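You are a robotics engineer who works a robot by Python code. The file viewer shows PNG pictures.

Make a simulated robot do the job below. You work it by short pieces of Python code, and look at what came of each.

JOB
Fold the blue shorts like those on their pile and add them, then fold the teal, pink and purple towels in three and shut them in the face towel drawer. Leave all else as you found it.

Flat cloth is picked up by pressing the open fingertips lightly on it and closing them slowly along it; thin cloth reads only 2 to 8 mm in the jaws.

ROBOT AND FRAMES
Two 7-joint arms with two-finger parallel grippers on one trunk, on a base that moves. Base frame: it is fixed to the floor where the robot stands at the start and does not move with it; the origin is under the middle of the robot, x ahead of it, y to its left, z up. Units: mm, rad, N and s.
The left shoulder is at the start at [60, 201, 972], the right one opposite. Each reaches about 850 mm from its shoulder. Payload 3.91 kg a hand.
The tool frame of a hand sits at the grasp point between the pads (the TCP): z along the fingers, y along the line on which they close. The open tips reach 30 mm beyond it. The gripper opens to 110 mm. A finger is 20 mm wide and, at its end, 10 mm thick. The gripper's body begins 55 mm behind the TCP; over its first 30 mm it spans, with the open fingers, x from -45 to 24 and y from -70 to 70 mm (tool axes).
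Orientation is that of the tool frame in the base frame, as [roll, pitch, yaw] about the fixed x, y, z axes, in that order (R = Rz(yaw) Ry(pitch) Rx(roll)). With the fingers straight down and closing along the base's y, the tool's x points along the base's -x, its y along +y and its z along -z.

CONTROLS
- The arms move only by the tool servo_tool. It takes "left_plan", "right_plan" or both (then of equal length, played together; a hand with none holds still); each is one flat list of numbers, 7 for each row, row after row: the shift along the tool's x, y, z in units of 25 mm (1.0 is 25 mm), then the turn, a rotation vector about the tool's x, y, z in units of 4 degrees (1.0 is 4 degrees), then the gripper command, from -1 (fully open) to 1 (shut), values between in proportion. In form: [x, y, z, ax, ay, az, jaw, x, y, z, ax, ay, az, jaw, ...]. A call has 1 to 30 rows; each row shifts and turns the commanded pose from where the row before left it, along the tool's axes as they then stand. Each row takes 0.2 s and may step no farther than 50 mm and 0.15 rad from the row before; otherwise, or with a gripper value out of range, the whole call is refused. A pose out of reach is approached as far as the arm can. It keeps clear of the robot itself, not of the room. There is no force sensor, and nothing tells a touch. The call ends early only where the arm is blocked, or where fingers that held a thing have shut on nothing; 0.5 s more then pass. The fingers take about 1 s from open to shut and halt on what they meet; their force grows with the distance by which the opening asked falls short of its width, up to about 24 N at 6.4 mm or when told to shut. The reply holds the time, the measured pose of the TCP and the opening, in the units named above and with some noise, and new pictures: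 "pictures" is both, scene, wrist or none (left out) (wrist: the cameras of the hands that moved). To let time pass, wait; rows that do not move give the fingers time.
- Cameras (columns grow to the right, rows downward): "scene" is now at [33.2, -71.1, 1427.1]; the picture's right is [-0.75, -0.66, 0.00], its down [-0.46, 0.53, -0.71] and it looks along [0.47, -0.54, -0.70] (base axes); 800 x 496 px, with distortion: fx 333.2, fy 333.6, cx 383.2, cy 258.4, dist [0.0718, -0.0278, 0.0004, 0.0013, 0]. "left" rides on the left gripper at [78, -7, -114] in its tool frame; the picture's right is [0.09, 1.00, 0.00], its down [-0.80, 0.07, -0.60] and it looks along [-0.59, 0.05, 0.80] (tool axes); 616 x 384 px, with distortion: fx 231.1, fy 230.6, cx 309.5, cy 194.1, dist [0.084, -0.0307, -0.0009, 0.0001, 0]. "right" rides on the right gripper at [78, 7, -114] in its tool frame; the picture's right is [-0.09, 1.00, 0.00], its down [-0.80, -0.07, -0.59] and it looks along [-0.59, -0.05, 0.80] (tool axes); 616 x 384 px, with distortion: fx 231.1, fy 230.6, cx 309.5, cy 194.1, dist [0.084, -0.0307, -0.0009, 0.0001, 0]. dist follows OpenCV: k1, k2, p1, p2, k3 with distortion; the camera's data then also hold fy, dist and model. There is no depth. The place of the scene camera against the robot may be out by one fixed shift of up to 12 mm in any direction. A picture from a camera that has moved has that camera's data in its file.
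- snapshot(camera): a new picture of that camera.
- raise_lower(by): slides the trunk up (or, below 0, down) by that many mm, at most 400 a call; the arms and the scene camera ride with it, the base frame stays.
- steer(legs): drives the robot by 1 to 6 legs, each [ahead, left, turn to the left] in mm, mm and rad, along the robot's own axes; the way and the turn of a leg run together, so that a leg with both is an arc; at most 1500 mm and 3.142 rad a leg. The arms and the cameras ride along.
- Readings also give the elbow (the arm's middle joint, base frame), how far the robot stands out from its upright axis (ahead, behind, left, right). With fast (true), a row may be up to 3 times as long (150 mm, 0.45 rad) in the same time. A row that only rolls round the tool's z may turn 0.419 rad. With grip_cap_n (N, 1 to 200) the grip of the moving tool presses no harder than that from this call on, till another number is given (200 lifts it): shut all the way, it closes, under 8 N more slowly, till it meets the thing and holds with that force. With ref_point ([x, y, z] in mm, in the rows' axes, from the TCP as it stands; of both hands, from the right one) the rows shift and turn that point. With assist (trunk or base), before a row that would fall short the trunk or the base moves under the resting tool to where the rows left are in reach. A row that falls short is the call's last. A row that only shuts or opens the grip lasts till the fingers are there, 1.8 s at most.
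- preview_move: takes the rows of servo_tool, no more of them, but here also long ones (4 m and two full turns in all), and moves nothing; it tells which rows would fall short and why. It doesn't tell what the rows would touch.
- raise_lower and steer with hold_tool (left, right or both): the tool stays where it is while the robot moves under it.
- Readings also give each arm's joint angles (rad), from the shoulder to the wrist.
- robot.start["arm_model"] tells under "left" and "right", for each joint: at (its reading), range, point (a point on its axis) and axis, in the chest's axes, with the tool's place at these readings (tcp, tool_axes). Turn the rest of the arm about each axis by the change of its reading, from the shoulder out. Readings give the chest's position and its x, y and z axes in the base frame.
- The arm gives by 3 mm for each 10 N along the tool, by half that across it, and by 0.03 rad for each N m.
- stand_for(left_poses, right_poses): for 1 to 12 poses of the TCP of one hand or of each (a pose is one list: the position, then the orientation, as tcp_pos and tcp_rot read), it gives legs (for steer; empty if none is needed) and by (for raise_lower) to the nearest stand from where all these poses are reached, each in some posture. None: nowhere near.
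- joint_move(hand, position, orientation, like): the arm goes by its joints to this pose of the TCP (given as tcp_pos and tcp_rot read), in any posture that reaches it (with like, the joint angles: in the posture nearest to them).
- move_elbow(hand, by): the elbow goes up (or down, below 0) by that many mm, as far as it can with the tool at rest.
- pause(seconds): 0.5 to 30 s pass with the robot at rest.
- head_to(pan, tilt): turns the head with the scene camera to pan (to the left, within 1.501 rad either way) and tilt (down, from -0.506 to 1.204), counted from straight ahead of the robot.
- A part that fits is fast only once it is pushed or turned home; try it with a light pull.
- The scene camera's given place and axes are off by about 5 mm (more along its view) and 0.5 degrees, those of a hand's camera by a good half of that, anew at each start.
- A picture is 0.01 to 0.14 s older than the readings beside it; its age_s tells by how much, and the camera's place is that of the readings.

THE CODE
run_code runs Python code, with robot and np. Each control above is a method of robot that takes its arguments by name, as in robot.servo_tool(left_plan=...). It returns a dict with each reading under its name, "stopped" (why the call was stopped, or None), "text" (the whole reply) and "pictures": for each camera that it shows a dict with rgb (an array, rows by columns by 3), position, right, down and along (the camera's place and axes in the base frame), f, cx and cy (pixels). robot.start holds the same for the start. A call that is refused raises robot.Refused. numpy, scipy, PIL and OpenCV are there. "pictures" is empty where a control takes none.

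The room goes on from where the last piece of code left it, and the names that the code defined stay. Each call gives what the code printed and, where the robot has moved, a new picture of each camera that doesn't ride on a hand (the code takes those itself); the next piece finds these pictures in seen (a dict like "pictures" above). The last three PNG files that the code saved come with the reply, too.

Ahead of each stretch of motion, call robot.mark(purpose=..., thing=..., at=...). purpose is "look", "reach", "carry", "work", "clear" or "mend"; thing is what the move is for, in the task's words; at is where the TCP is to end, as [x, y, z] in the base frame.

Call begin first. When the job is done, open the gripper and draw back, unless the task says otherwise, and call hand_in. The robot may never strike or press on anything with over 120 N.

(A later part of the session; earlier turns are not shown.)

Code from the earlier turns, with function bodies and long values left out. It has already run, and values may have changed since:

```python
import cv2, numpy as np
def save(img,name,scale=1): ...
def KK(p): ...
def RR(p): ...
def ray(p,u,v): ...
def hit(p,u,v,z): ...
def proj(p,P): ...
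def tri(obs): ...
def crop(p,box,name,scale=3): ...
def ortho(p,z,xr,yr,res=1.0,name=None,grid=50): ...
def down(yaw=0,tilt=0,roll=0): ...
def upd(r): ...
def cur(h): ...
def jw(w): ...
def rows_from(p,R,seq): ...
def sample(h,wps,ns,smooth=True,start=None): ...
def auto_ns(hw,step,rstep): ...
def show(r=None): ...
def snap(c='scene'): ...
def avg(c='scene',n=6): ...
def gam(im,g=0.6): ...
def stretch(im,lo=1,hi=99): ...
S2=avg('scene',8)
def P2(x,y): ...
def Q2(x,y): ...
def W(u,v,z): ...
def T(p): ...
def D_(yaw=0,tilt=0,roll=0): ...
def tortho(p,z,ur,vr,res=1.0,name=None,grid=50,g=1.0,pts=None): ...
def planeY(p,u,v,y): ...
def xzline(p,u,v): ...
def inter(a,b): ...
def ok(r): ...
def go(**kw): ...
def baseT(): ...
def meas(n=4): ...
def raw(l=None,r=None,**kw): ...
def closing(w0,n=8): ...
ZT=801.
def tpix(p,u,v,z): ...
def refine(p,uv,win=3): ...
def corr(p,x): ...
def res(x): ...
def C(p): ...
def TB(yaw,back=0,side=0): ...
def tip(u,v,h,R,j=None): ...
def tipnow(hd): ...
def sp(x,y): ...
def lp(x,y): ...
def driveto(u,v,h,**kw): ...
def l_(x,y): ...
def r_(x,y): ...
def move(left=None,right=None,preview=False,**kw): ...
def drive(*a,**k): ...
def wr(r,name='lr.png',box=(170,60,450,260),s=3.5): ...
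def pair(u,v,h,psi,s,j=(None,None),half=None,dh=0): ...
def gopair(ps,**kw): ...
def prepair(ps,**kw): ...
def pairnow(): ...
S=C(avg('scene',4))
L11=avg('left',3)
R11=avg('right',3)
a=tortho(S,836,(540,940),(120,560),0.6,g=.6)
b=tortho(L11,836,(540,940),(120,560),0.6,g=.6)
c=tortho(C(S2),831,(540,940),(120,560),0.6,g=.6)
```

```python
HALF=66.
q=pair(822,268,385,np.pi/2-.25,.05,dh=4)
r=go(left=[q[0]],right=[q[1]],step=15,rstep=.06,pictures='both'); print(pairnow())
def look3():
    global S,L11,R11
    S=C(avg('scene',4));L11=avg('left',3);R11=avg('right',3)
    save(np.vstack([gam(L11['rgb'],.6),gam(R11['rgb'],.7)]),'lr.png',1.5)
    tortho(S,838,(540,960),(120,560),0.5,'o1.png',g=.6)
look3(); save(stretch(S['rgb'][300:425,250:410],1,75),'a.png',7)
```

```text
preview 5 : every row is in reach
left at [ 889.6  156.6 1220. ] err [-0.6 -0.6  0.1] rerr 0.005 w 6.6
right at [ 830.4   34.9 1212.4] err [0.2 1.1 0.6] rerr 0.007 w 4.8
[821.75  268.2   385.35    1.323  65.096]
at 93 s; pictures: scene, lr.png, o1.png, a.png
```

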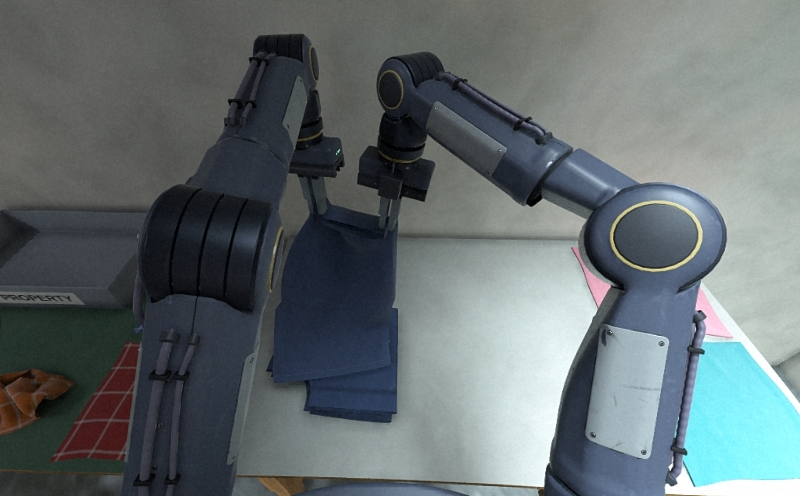

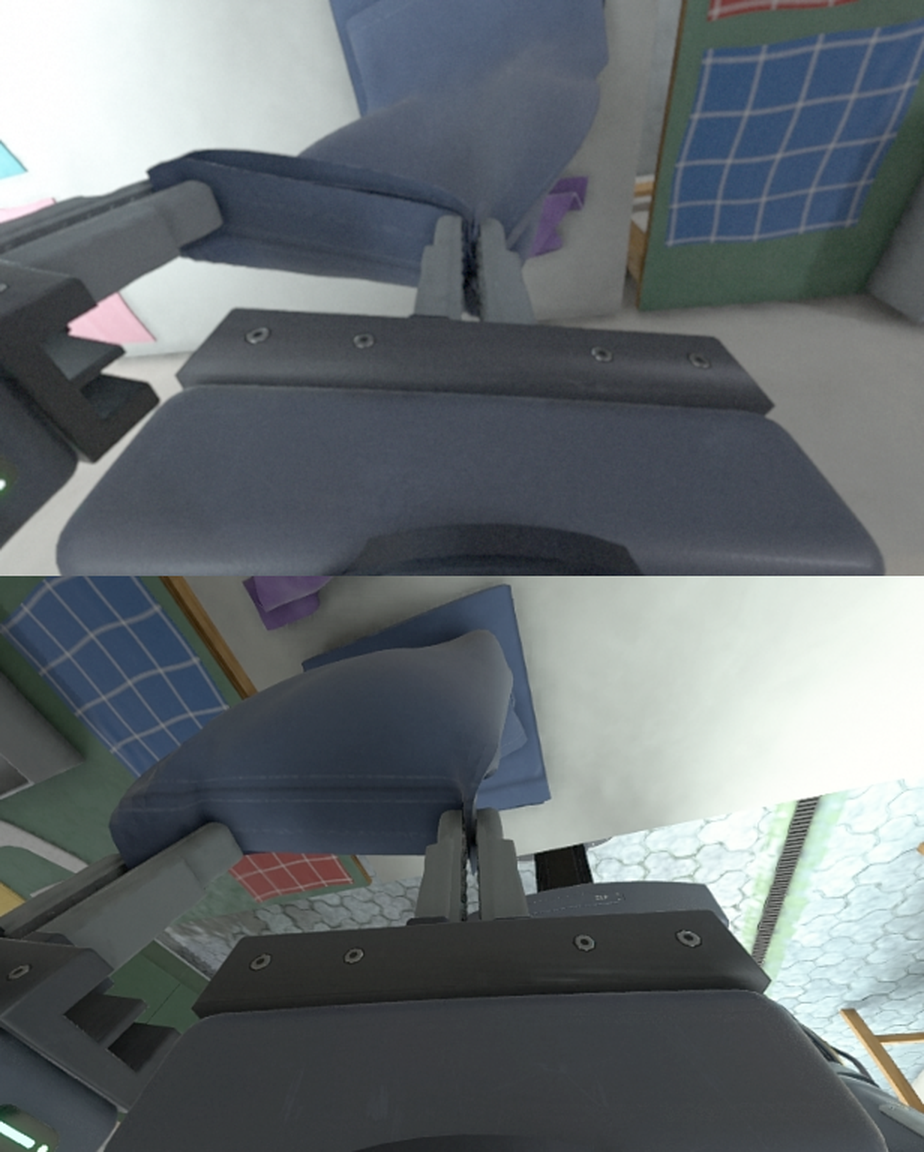

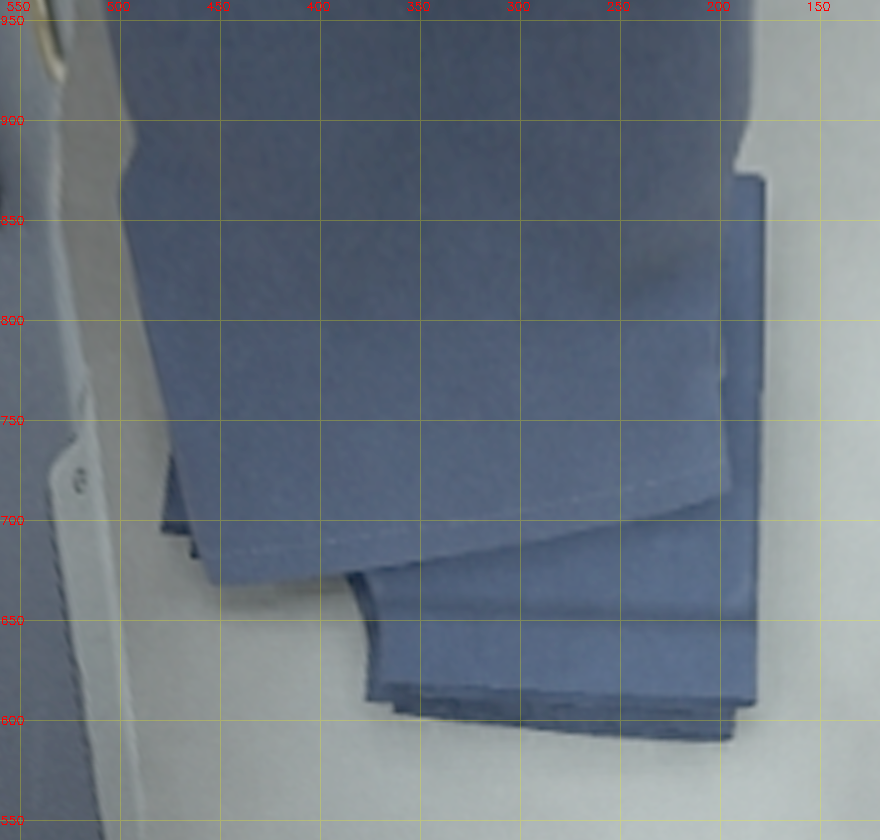

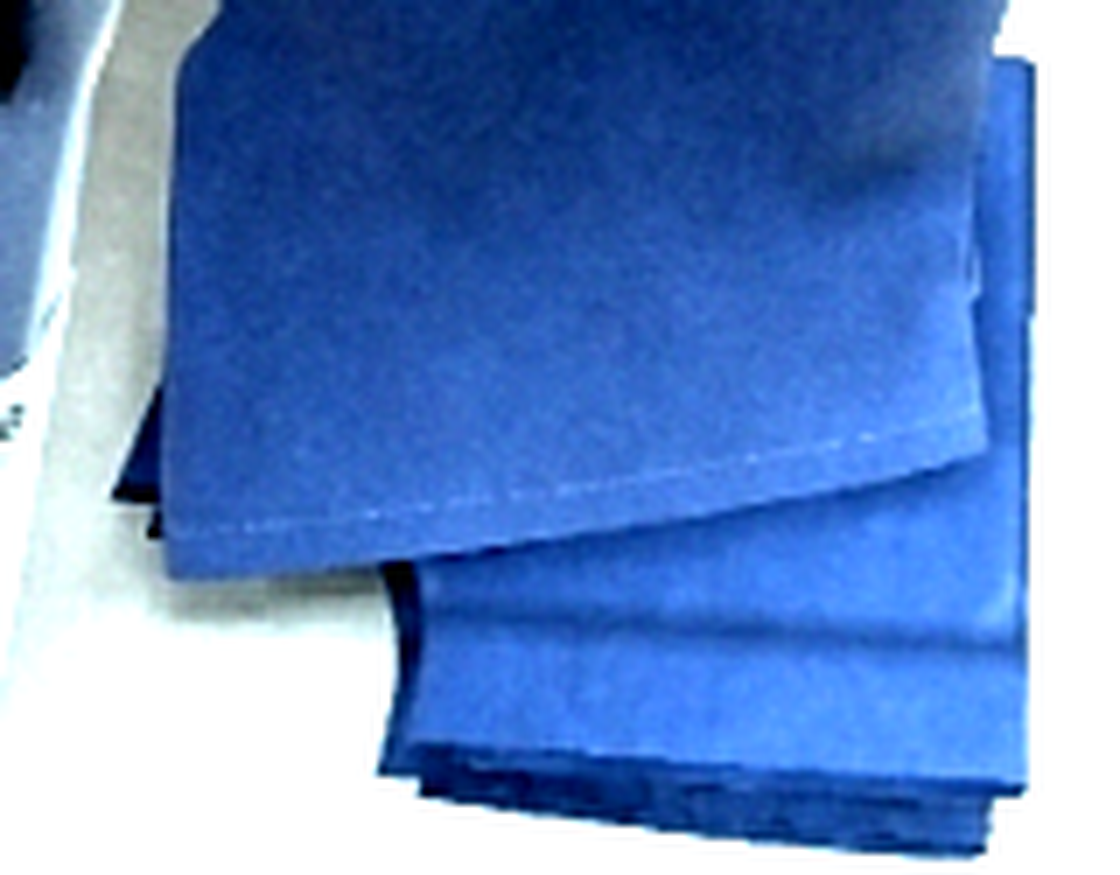

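```python
R11=avg('right',6);L11=avg('left',6)
save(stretch(R11['rgb'][20:170,280:400],1,80),'a.png',8)
save(stretch(L11['rgb'][0:120,200:420],1,80),'b.png',5.5)
for x,y in[(528,742),(497,775),(516,700)]: print(np.round(T(hit(R11,x/1.5,(y-576)/1.5,838))))
```

```text
[707. 186. 838.]
[674. 239. 838.]
[763. 190. 838.]
at 93 s; pictures: a.png, b.png
```

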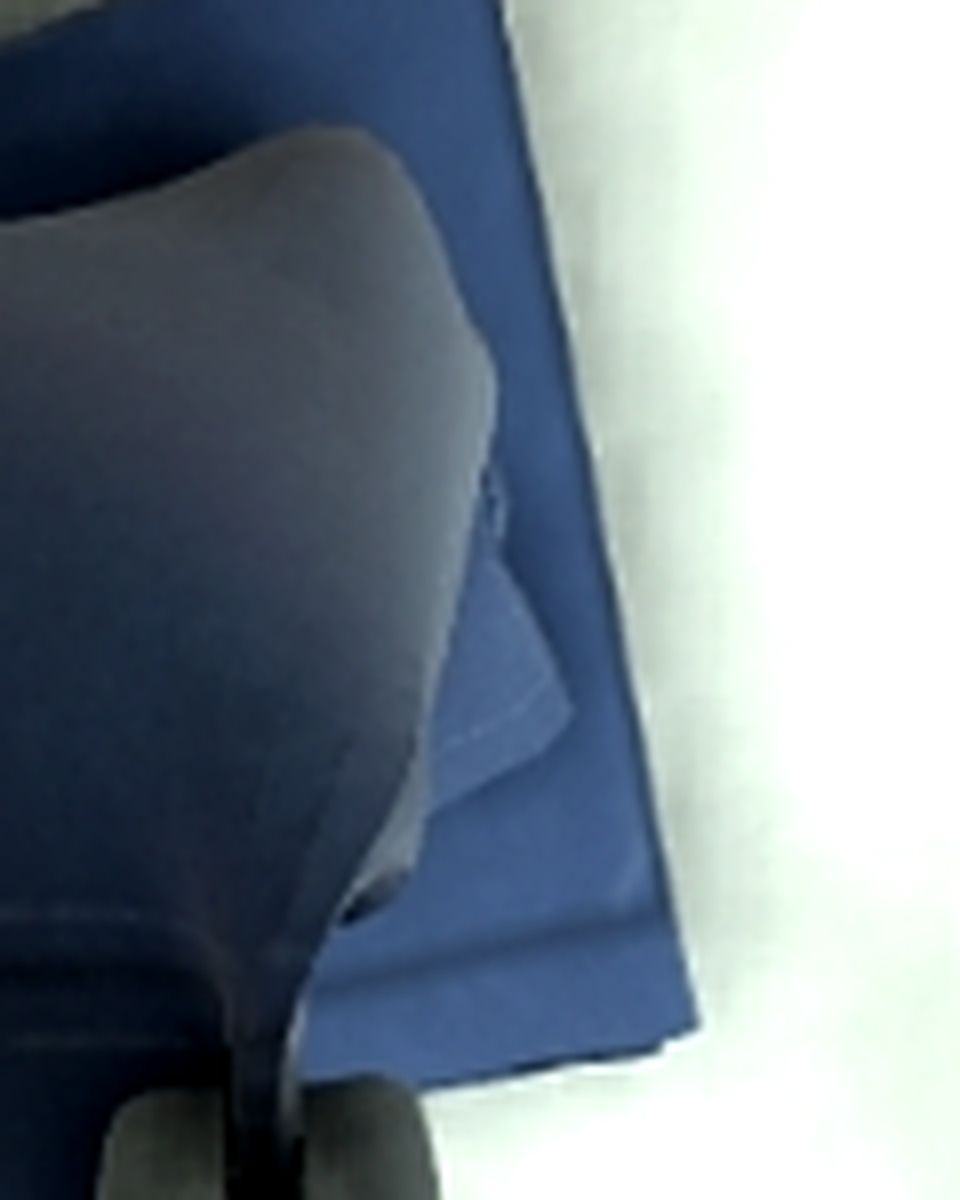

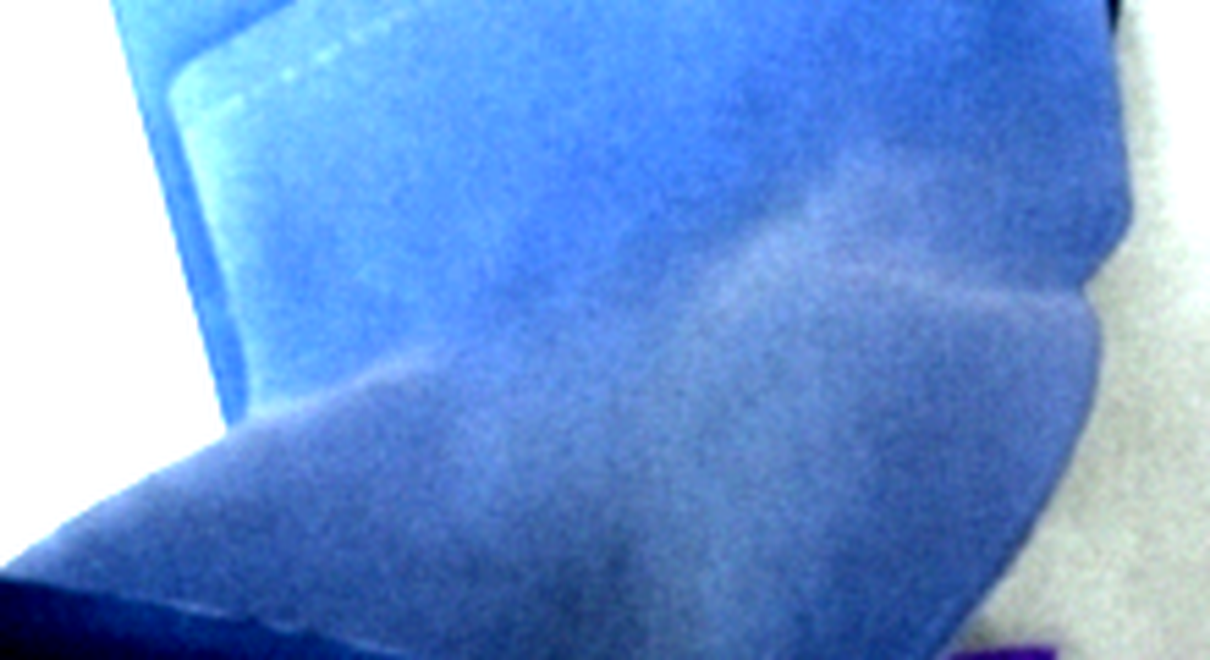

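```python
q=pair(820,272,386,np.pi/2-.36,.03,dh=13)
r=go(left=[q[0]],right=[q[1]],ns=[4],pictures='both'); print(pairnow())
look3(); save(stretch(R11['rgb'][0:170,280:420],1,80),'a.png',6)
```

```text
preview 4 : every row is in reach
left at [ 893.5  156.4 1229.9] err [-1.5 -1.7 -0. ] rerr 0.007 w 6.6
right at [ 822.1   43.  1205. ] err [0.3 1.  1.2] rerr 0.007 w 4.8
[819.55  271.45  386.6     1.212  65.424]
at 95 s; pictures: scene, lr.png, o1.png, a.png
```

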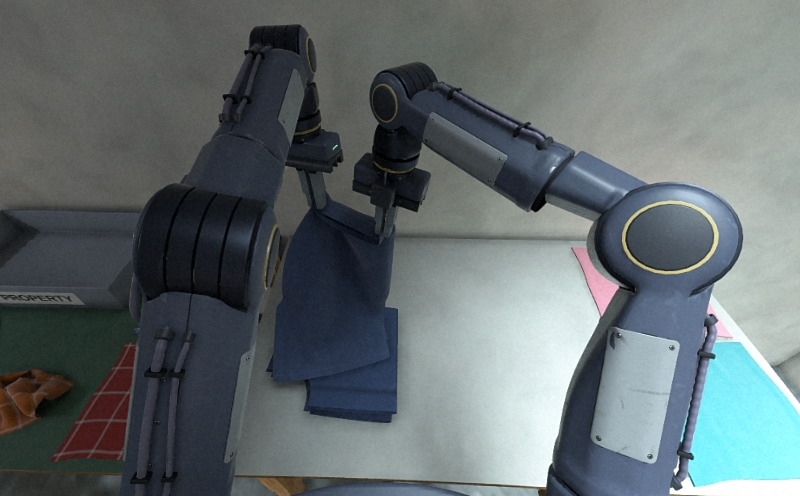

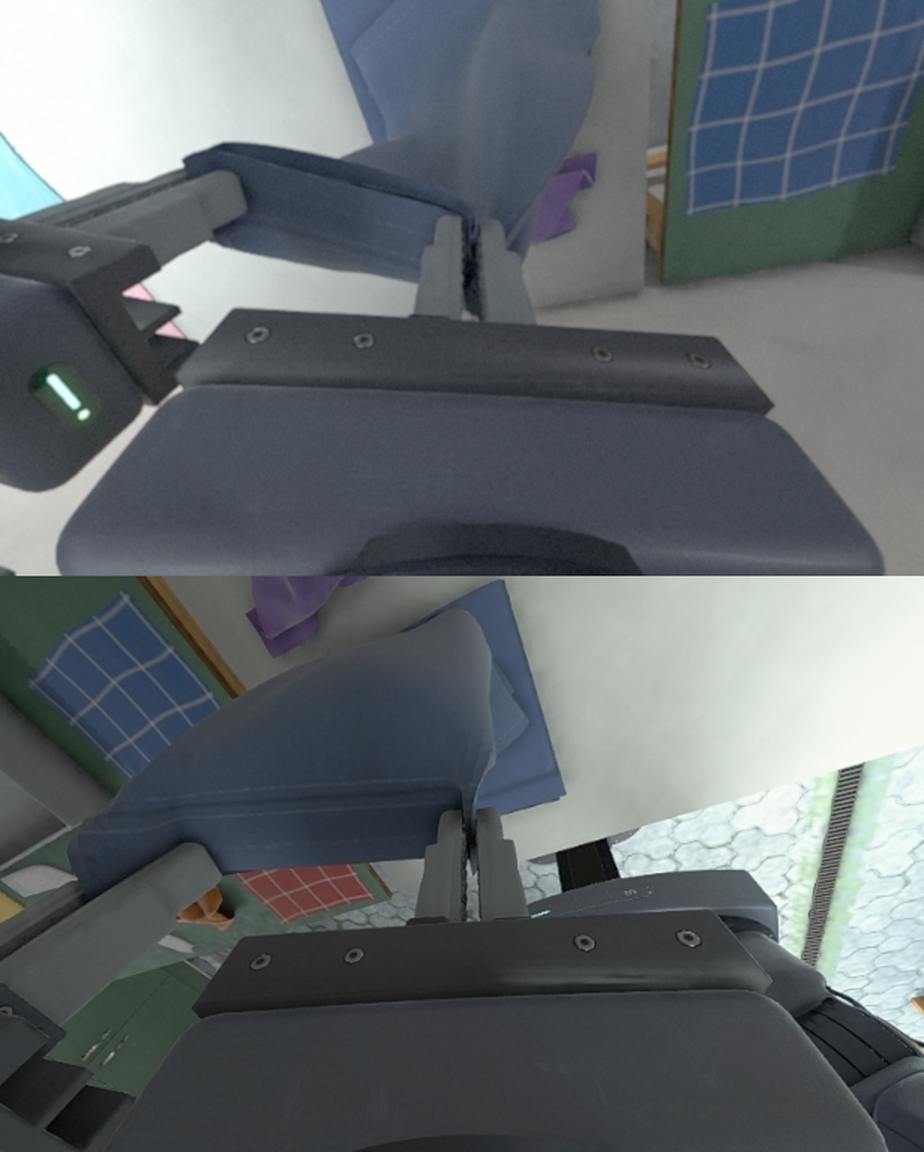

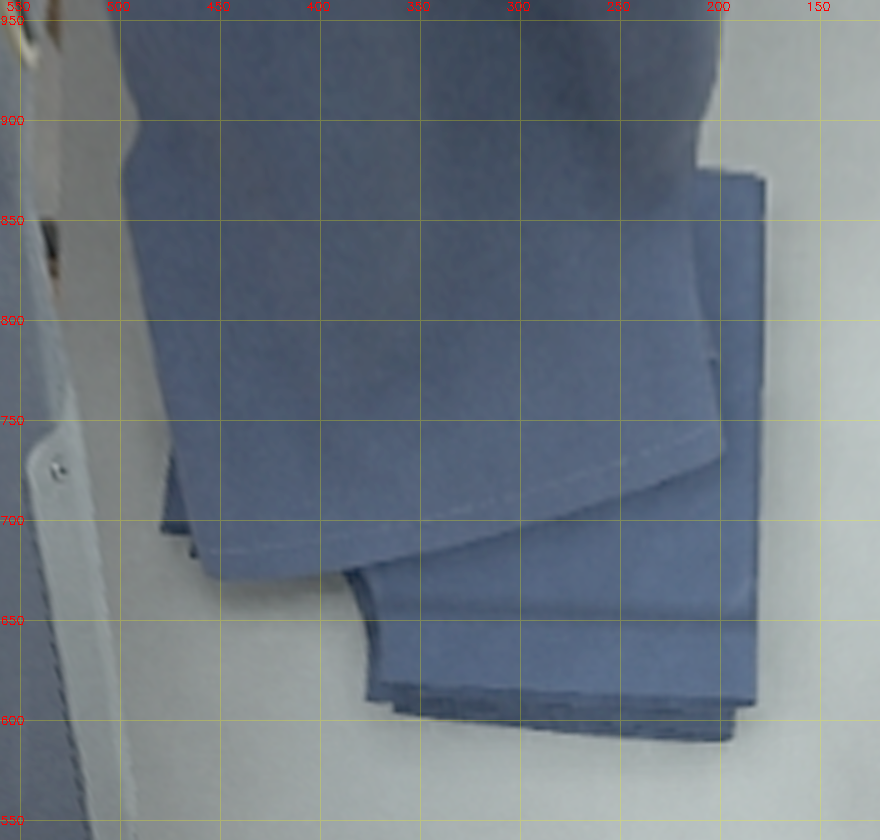

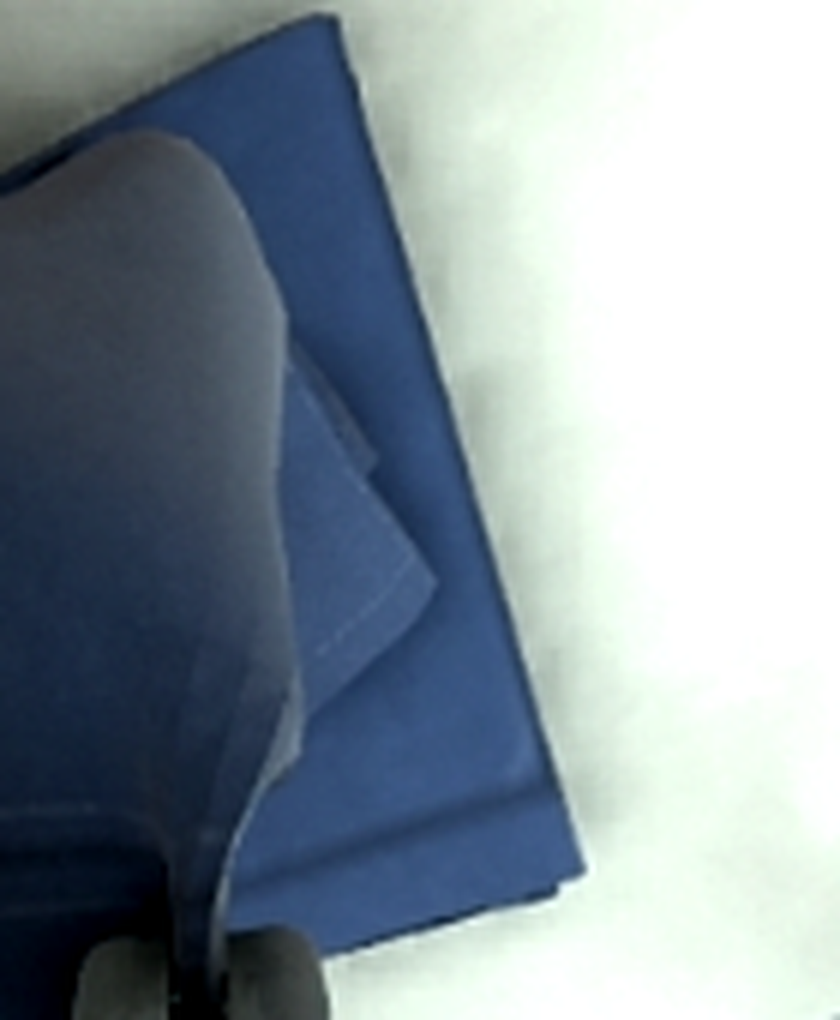

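```python
def triT(*o):
    X,e=tri(list(o)); return np.round(T(X)-[0,0,ZT],1),e
print('upper inner',triT((S,*tpix(S,732,198,838)),(R11,280+437/6-.5,582/6-.5),(L11,353/1.5,65/1.5)))
print('upper inner',triT((S,*tpix(S,732,198,838)),(R11,280+437/6-.5,582/6-.5)))
print('lower inner',triT((S,*tpix(S,779,200,838)),(R11,280+378/6-.5,468/6-.5)))
print('notch',triT((S,*tpix(S,903,490,838)),(L11,594/1.5,52/1.5)))
print('pile corner',triT((S,*tpix(S,608,181,838)),(R11,280+585/6-.5,872/6-.5)),triT((S,*tpix(S,872,177,838)),(R11,280+338/6-.5,18/6-.5)))
save(stretch(S['rgb'][190:425,250:420],1,75),'a.png',5)
```

```text
upper inner (array([738. , 193.1,  35.2]), [array([ 2.1, -1.9]), array([-2.3, -3.2]), array([-1.3, -7.5])])
upper inner (array([731.6, 194.4,  37.1]), [array([1.5, 0.2]), array([-1.9,  0.7])])
lower inner (array([772.2, 197.9,  48.1]), [array([0.9, 0.1]), array([-1.1,  0.4])])
notch (array([802.5, 439.8, 169.6]), [array([-0.9,  0.1]), array([-1.6,  1. ])])
pile corner (array([610.8, 177.7,  28.6]), [array([1.5, 0.1]), array([-1.4,  0.4])]) (array([871.2, 173.9,  37.7]), [array([1.2, 0.1]), array([-1.9,  0.9])])
at 95 s; pictures: a.png
```

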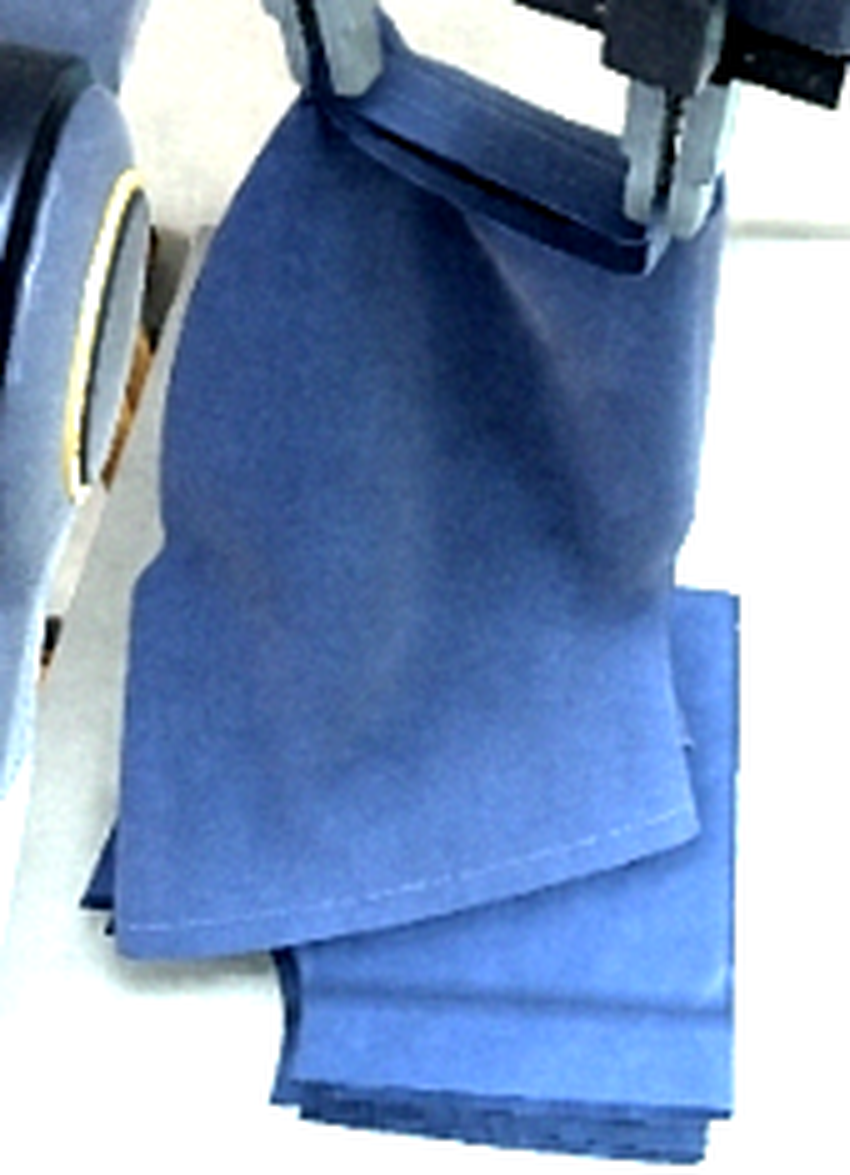

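```python
q=pair(822,268,305,np.pi/2-.30,.12,dh=3)
r=go(left=[q[0]],right=[q[1]],ns=[6],pictures='both'); print(pairnow())
look3(); save(stretch(S['rgb'][210:425,250:420],1,75),'a.png',5)
```

```text
preview 6 : every row is in reach
left at [ 894.2  154.2 1139.5] err [-0.8 -0.4  0.8] rerr 0.004 w 6.6
right at [ 829.2   35.6 1133.3] err [0.3 1.3 0.7] rerr 0.006 w 4.8
[821.75  268.3   305.75    1.273  65.028]
at 97 s; pictures: scene, lr.png, o1.png, a.png
```

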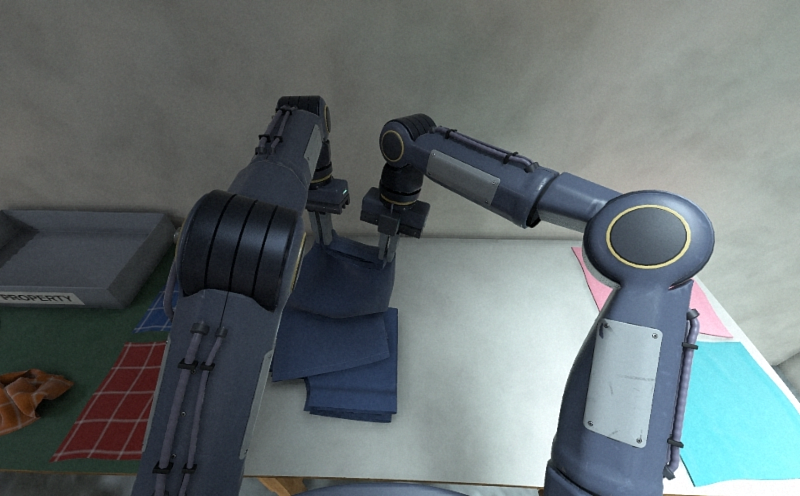

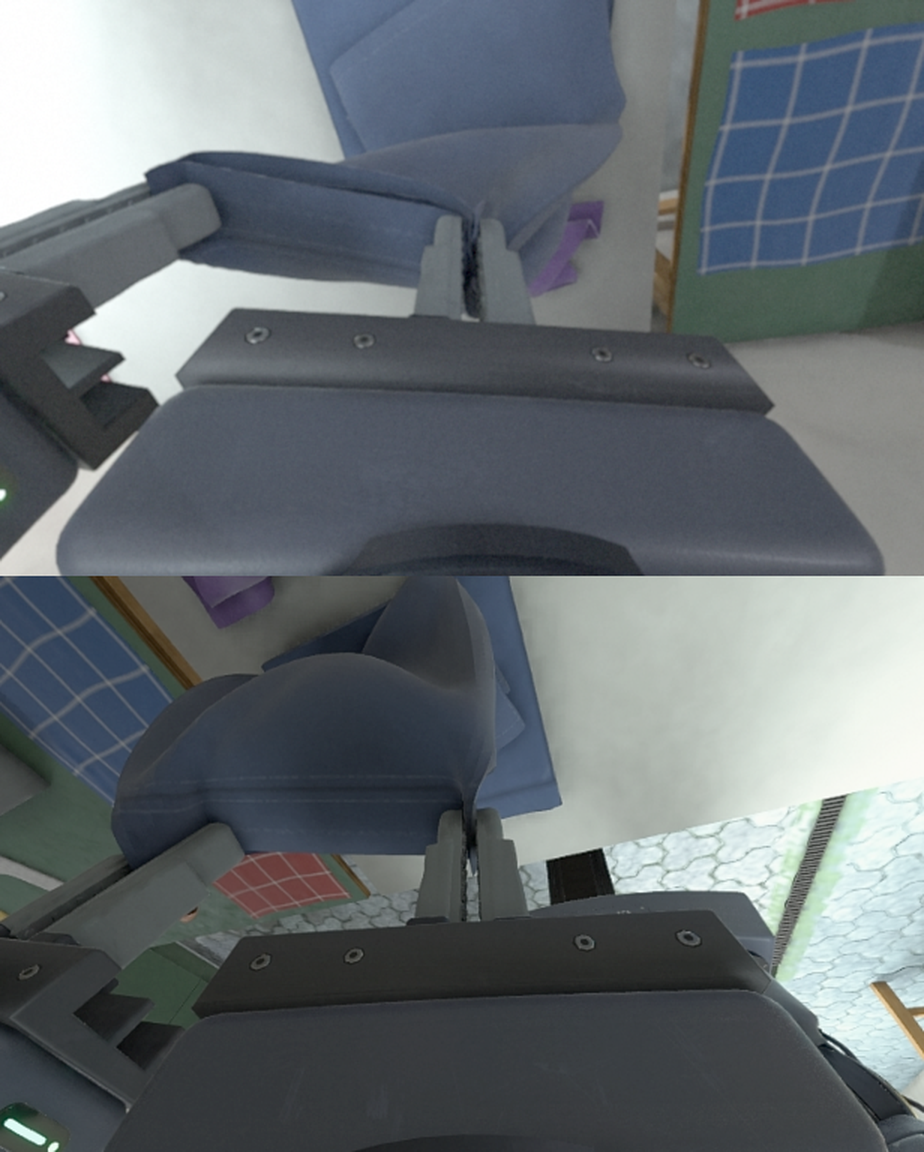

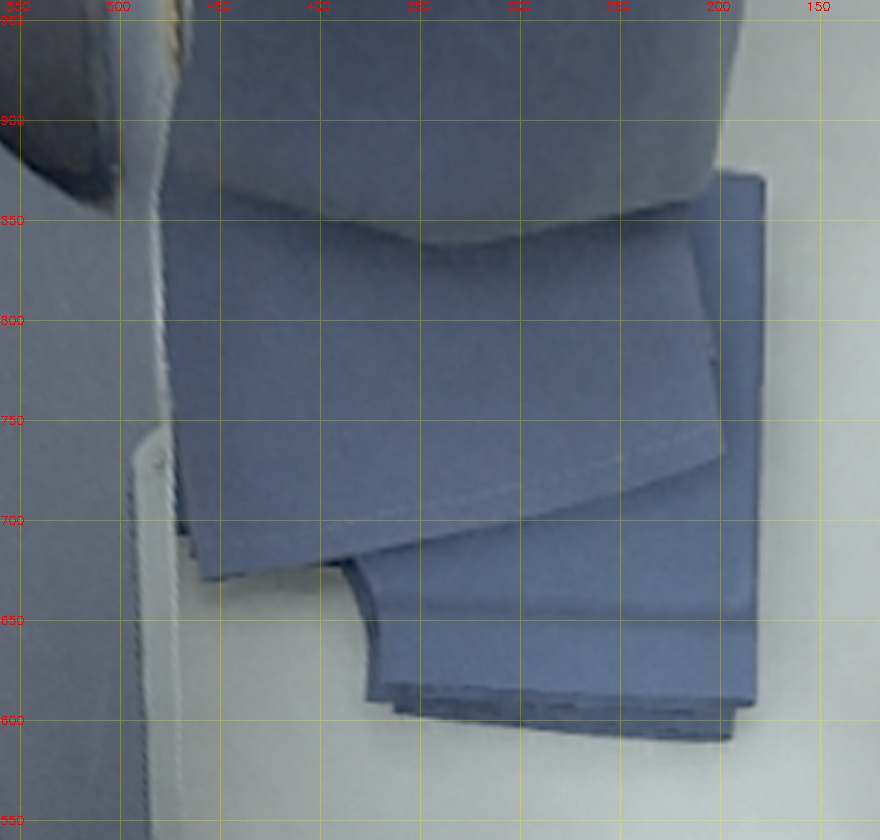

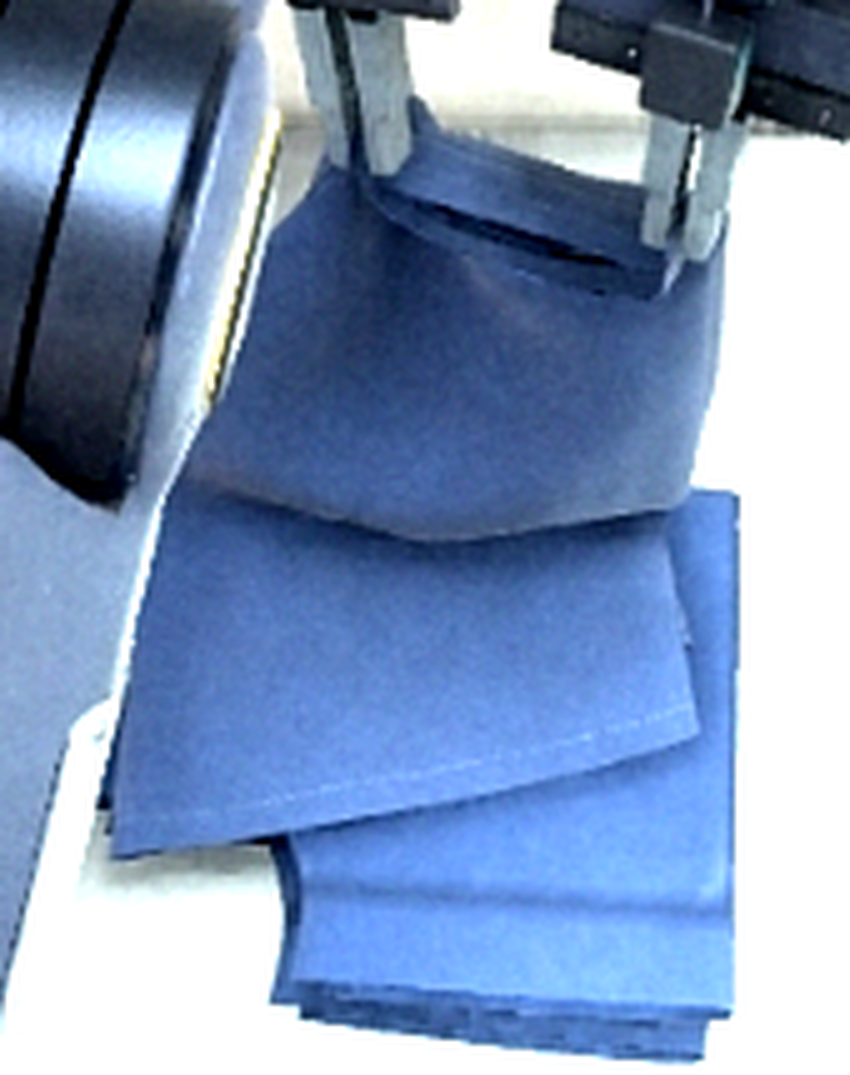

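```python
robot.mark(purpose="mend", thing="blue shorts, legs askew on the pile", at=list(map(float,W(640,360,1335))))
PS=np.pi/2-.245
r=gopair([(790,270,400,PS,.1),(715,280,490,PS,.08),(626,295,505,PS,.1)],step=25,pictures='both'); print(pairnow())
upd(robot.pause(seconds=1.0))
look3(); save(stretch(S['rgb'][215:440,210:420],1,75),'a.png',5)
```

```text
preview 14 : every row is in reach
left at [ 703.7  222.8 1336.2] err [-1.   0.1  0.4] rerr 0.005 w 6.6
right at [ 644.3  100.3 1336.4] err [-1.   1.3  0.7] rerr 0.009 w 4.8
[625.    295.4   505.55    1.322  65.412]
at 104 s; pictures: scene, lr.png, o1.png, a.png
```

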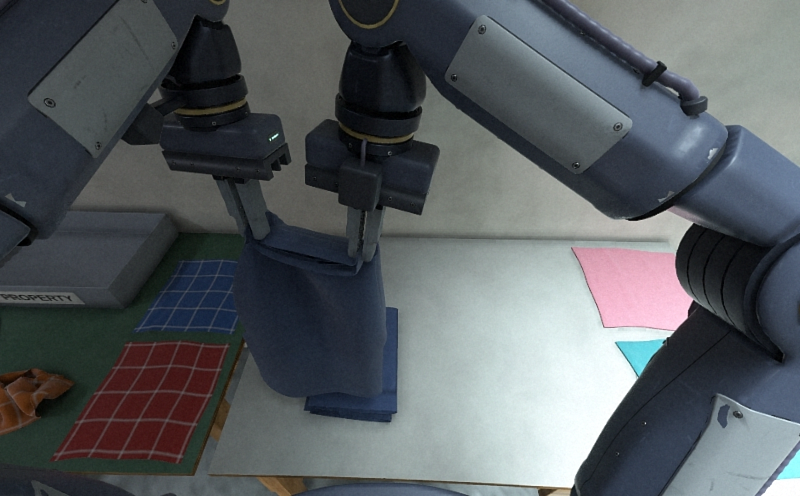

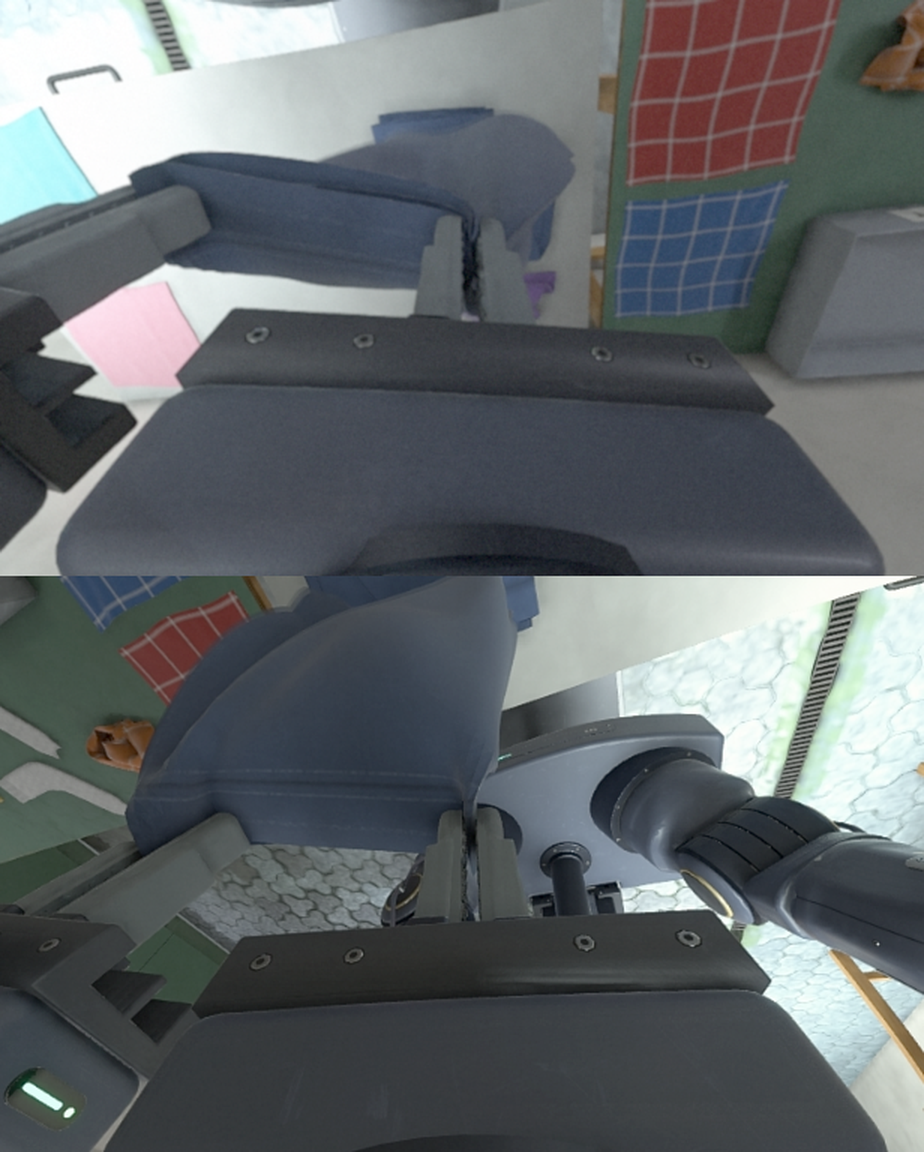

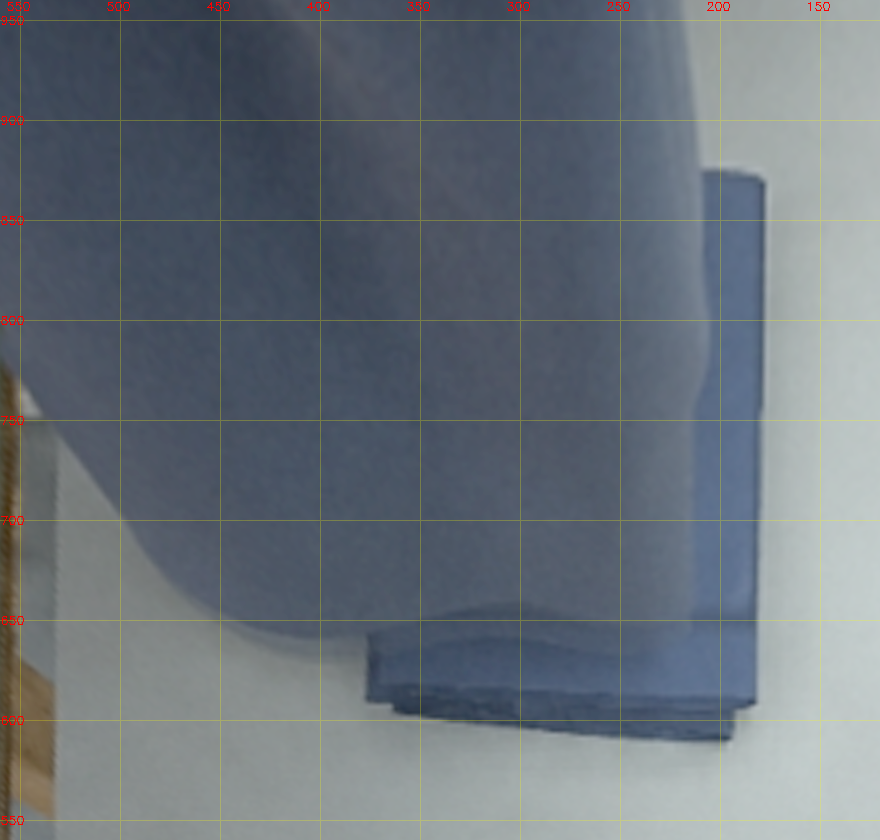

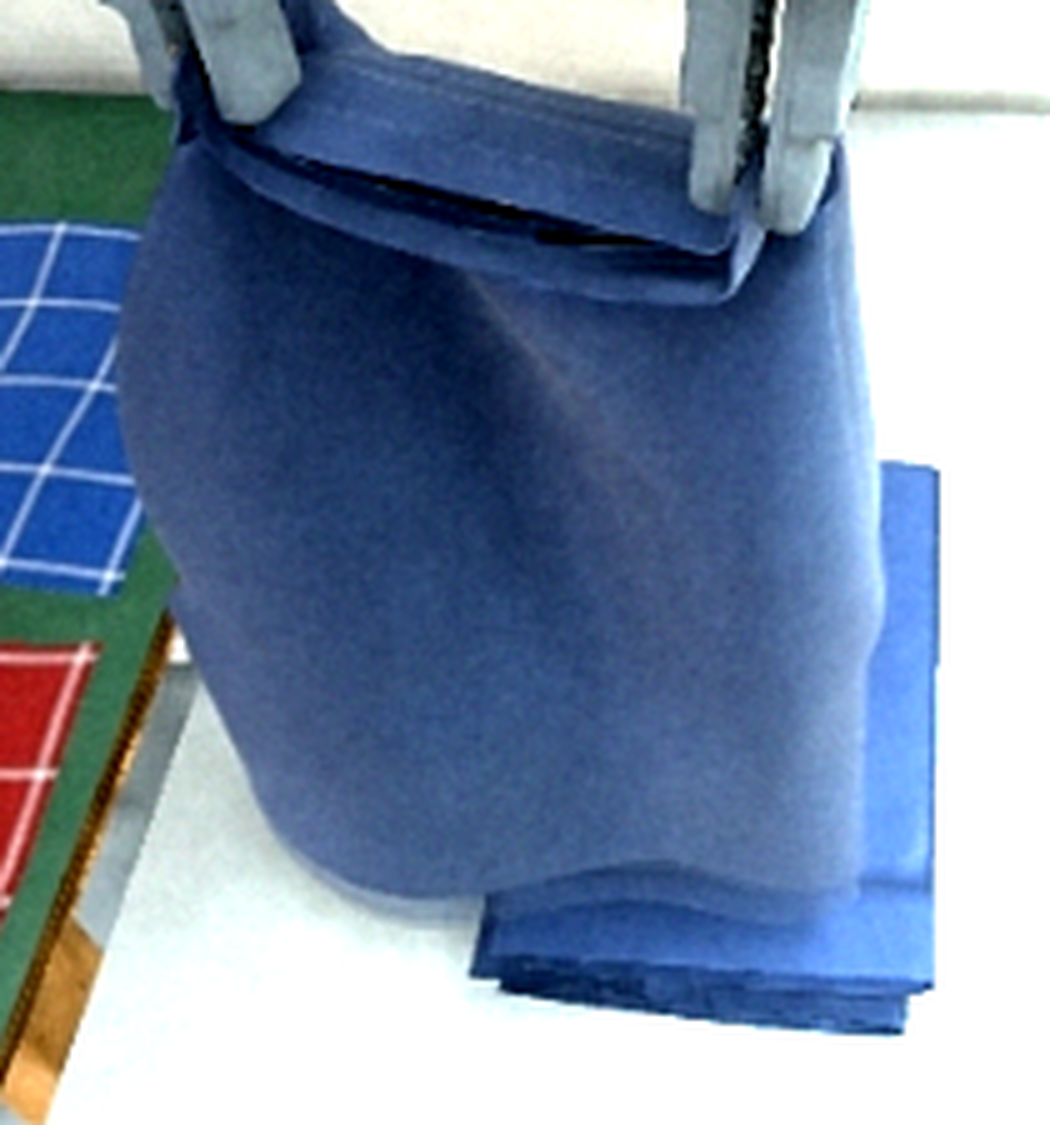

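```python
robot.mark(purpose="carry", thing="blue shorts, onto their pile", at=list(map(float,W(780,325,1215))))
r=gopair([(658,287,465,PS,.1),(762,262,385,PS,.16)],step=18,pictures='both'); print(pairnow())
look3(); save(stretch(S['rgb'][215:440,230:420],1,75),'a.png',5)
```

```text
preview 11 : every row is in reach
left at [ 832.4  161.4 1215.5] err [-0.5 -0.8 -0.1] rerr 0.008 w 6.6
right at [ 773.1   39.5 1216.6] err [-0.3  1.   1.2] rerr 0.007 w 4.8
[761.65 262.   385.55   1.32  65.04]
at 108 s; pictures: scene, lr.png, o1.png, a.png
```

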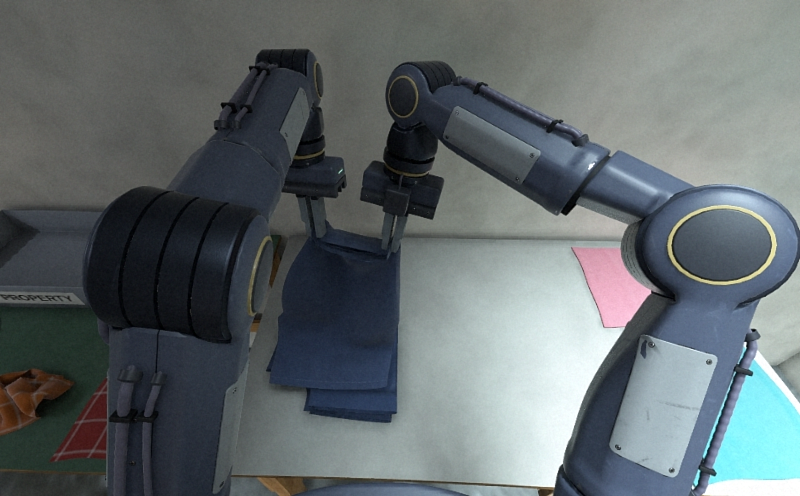

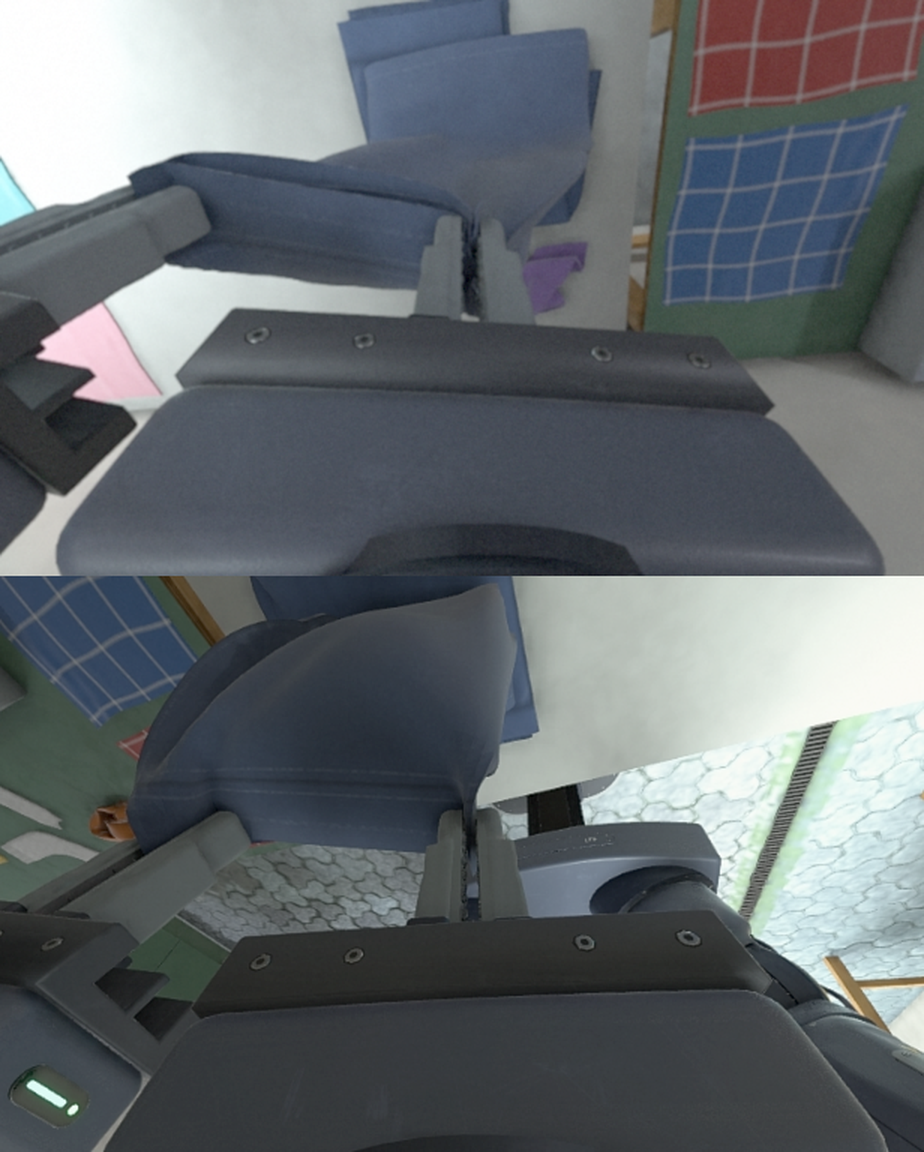

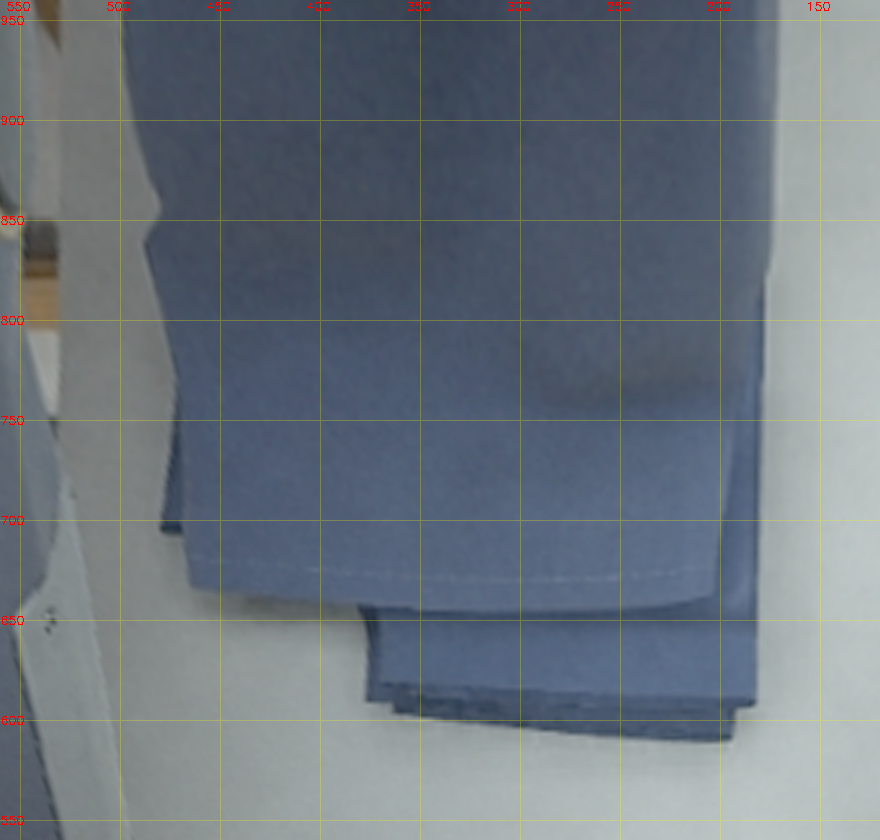

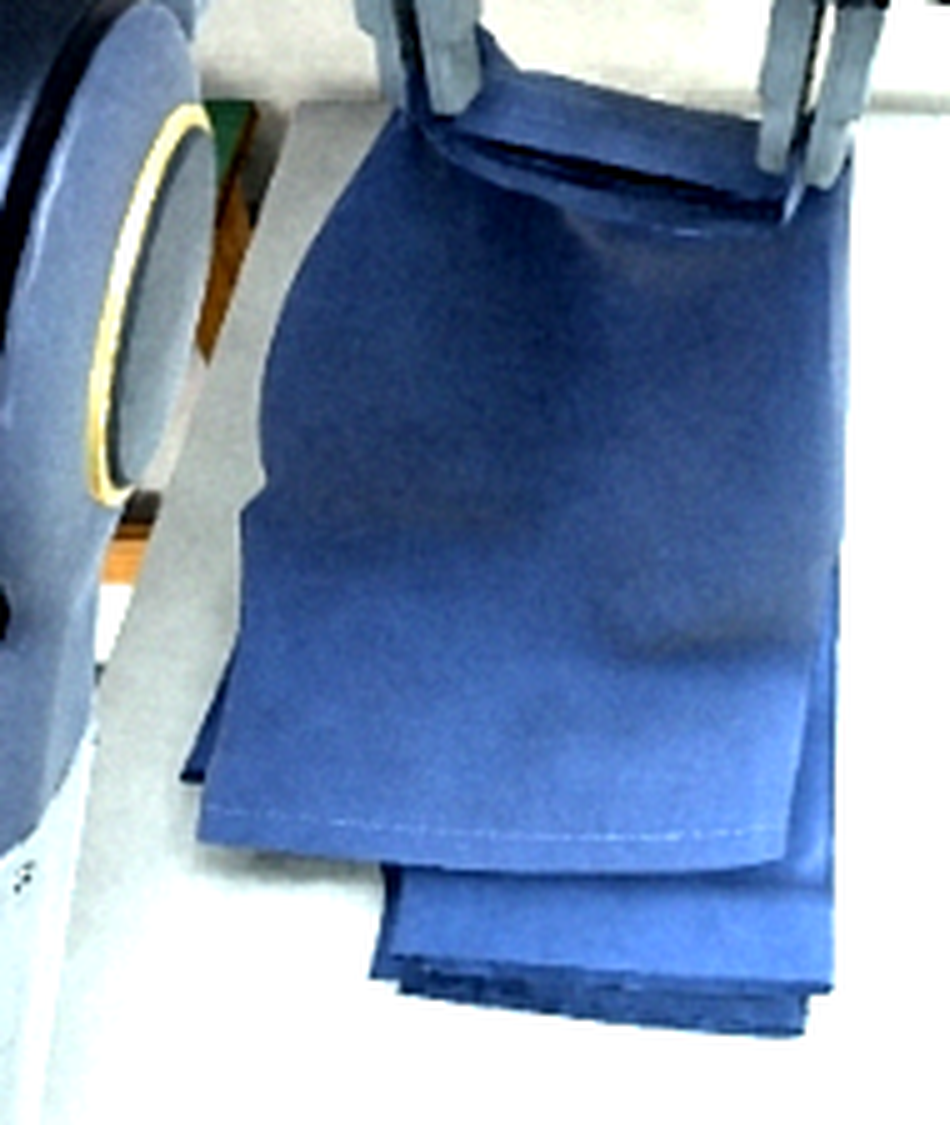

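```python
ps=[(822,266,348,np.pi/2-.2,.12),(872,268,298,np.pi/2-.16,.08)]
r=gopair(ps,step=18,pictures='both'); print(pairnow())
look3(); save(stretch(S['rgb'][215:440,230:420],1,75),'a.png',5)
```

```text
preview 9 : every row is in reach
left at [ 934.1  149.  1128.9] err [-0.4 -0.4  0.1] rerr 0.005 w 6.6
right at [ 886.    22.3 1130.8] err [0.3 1.2 2.1] rerr 0.002 w 4.8
[871.85  268.35  299.1     1.411  65.086]
at 111 s; pictures: scene, lr.png, o1.png, a.png
```

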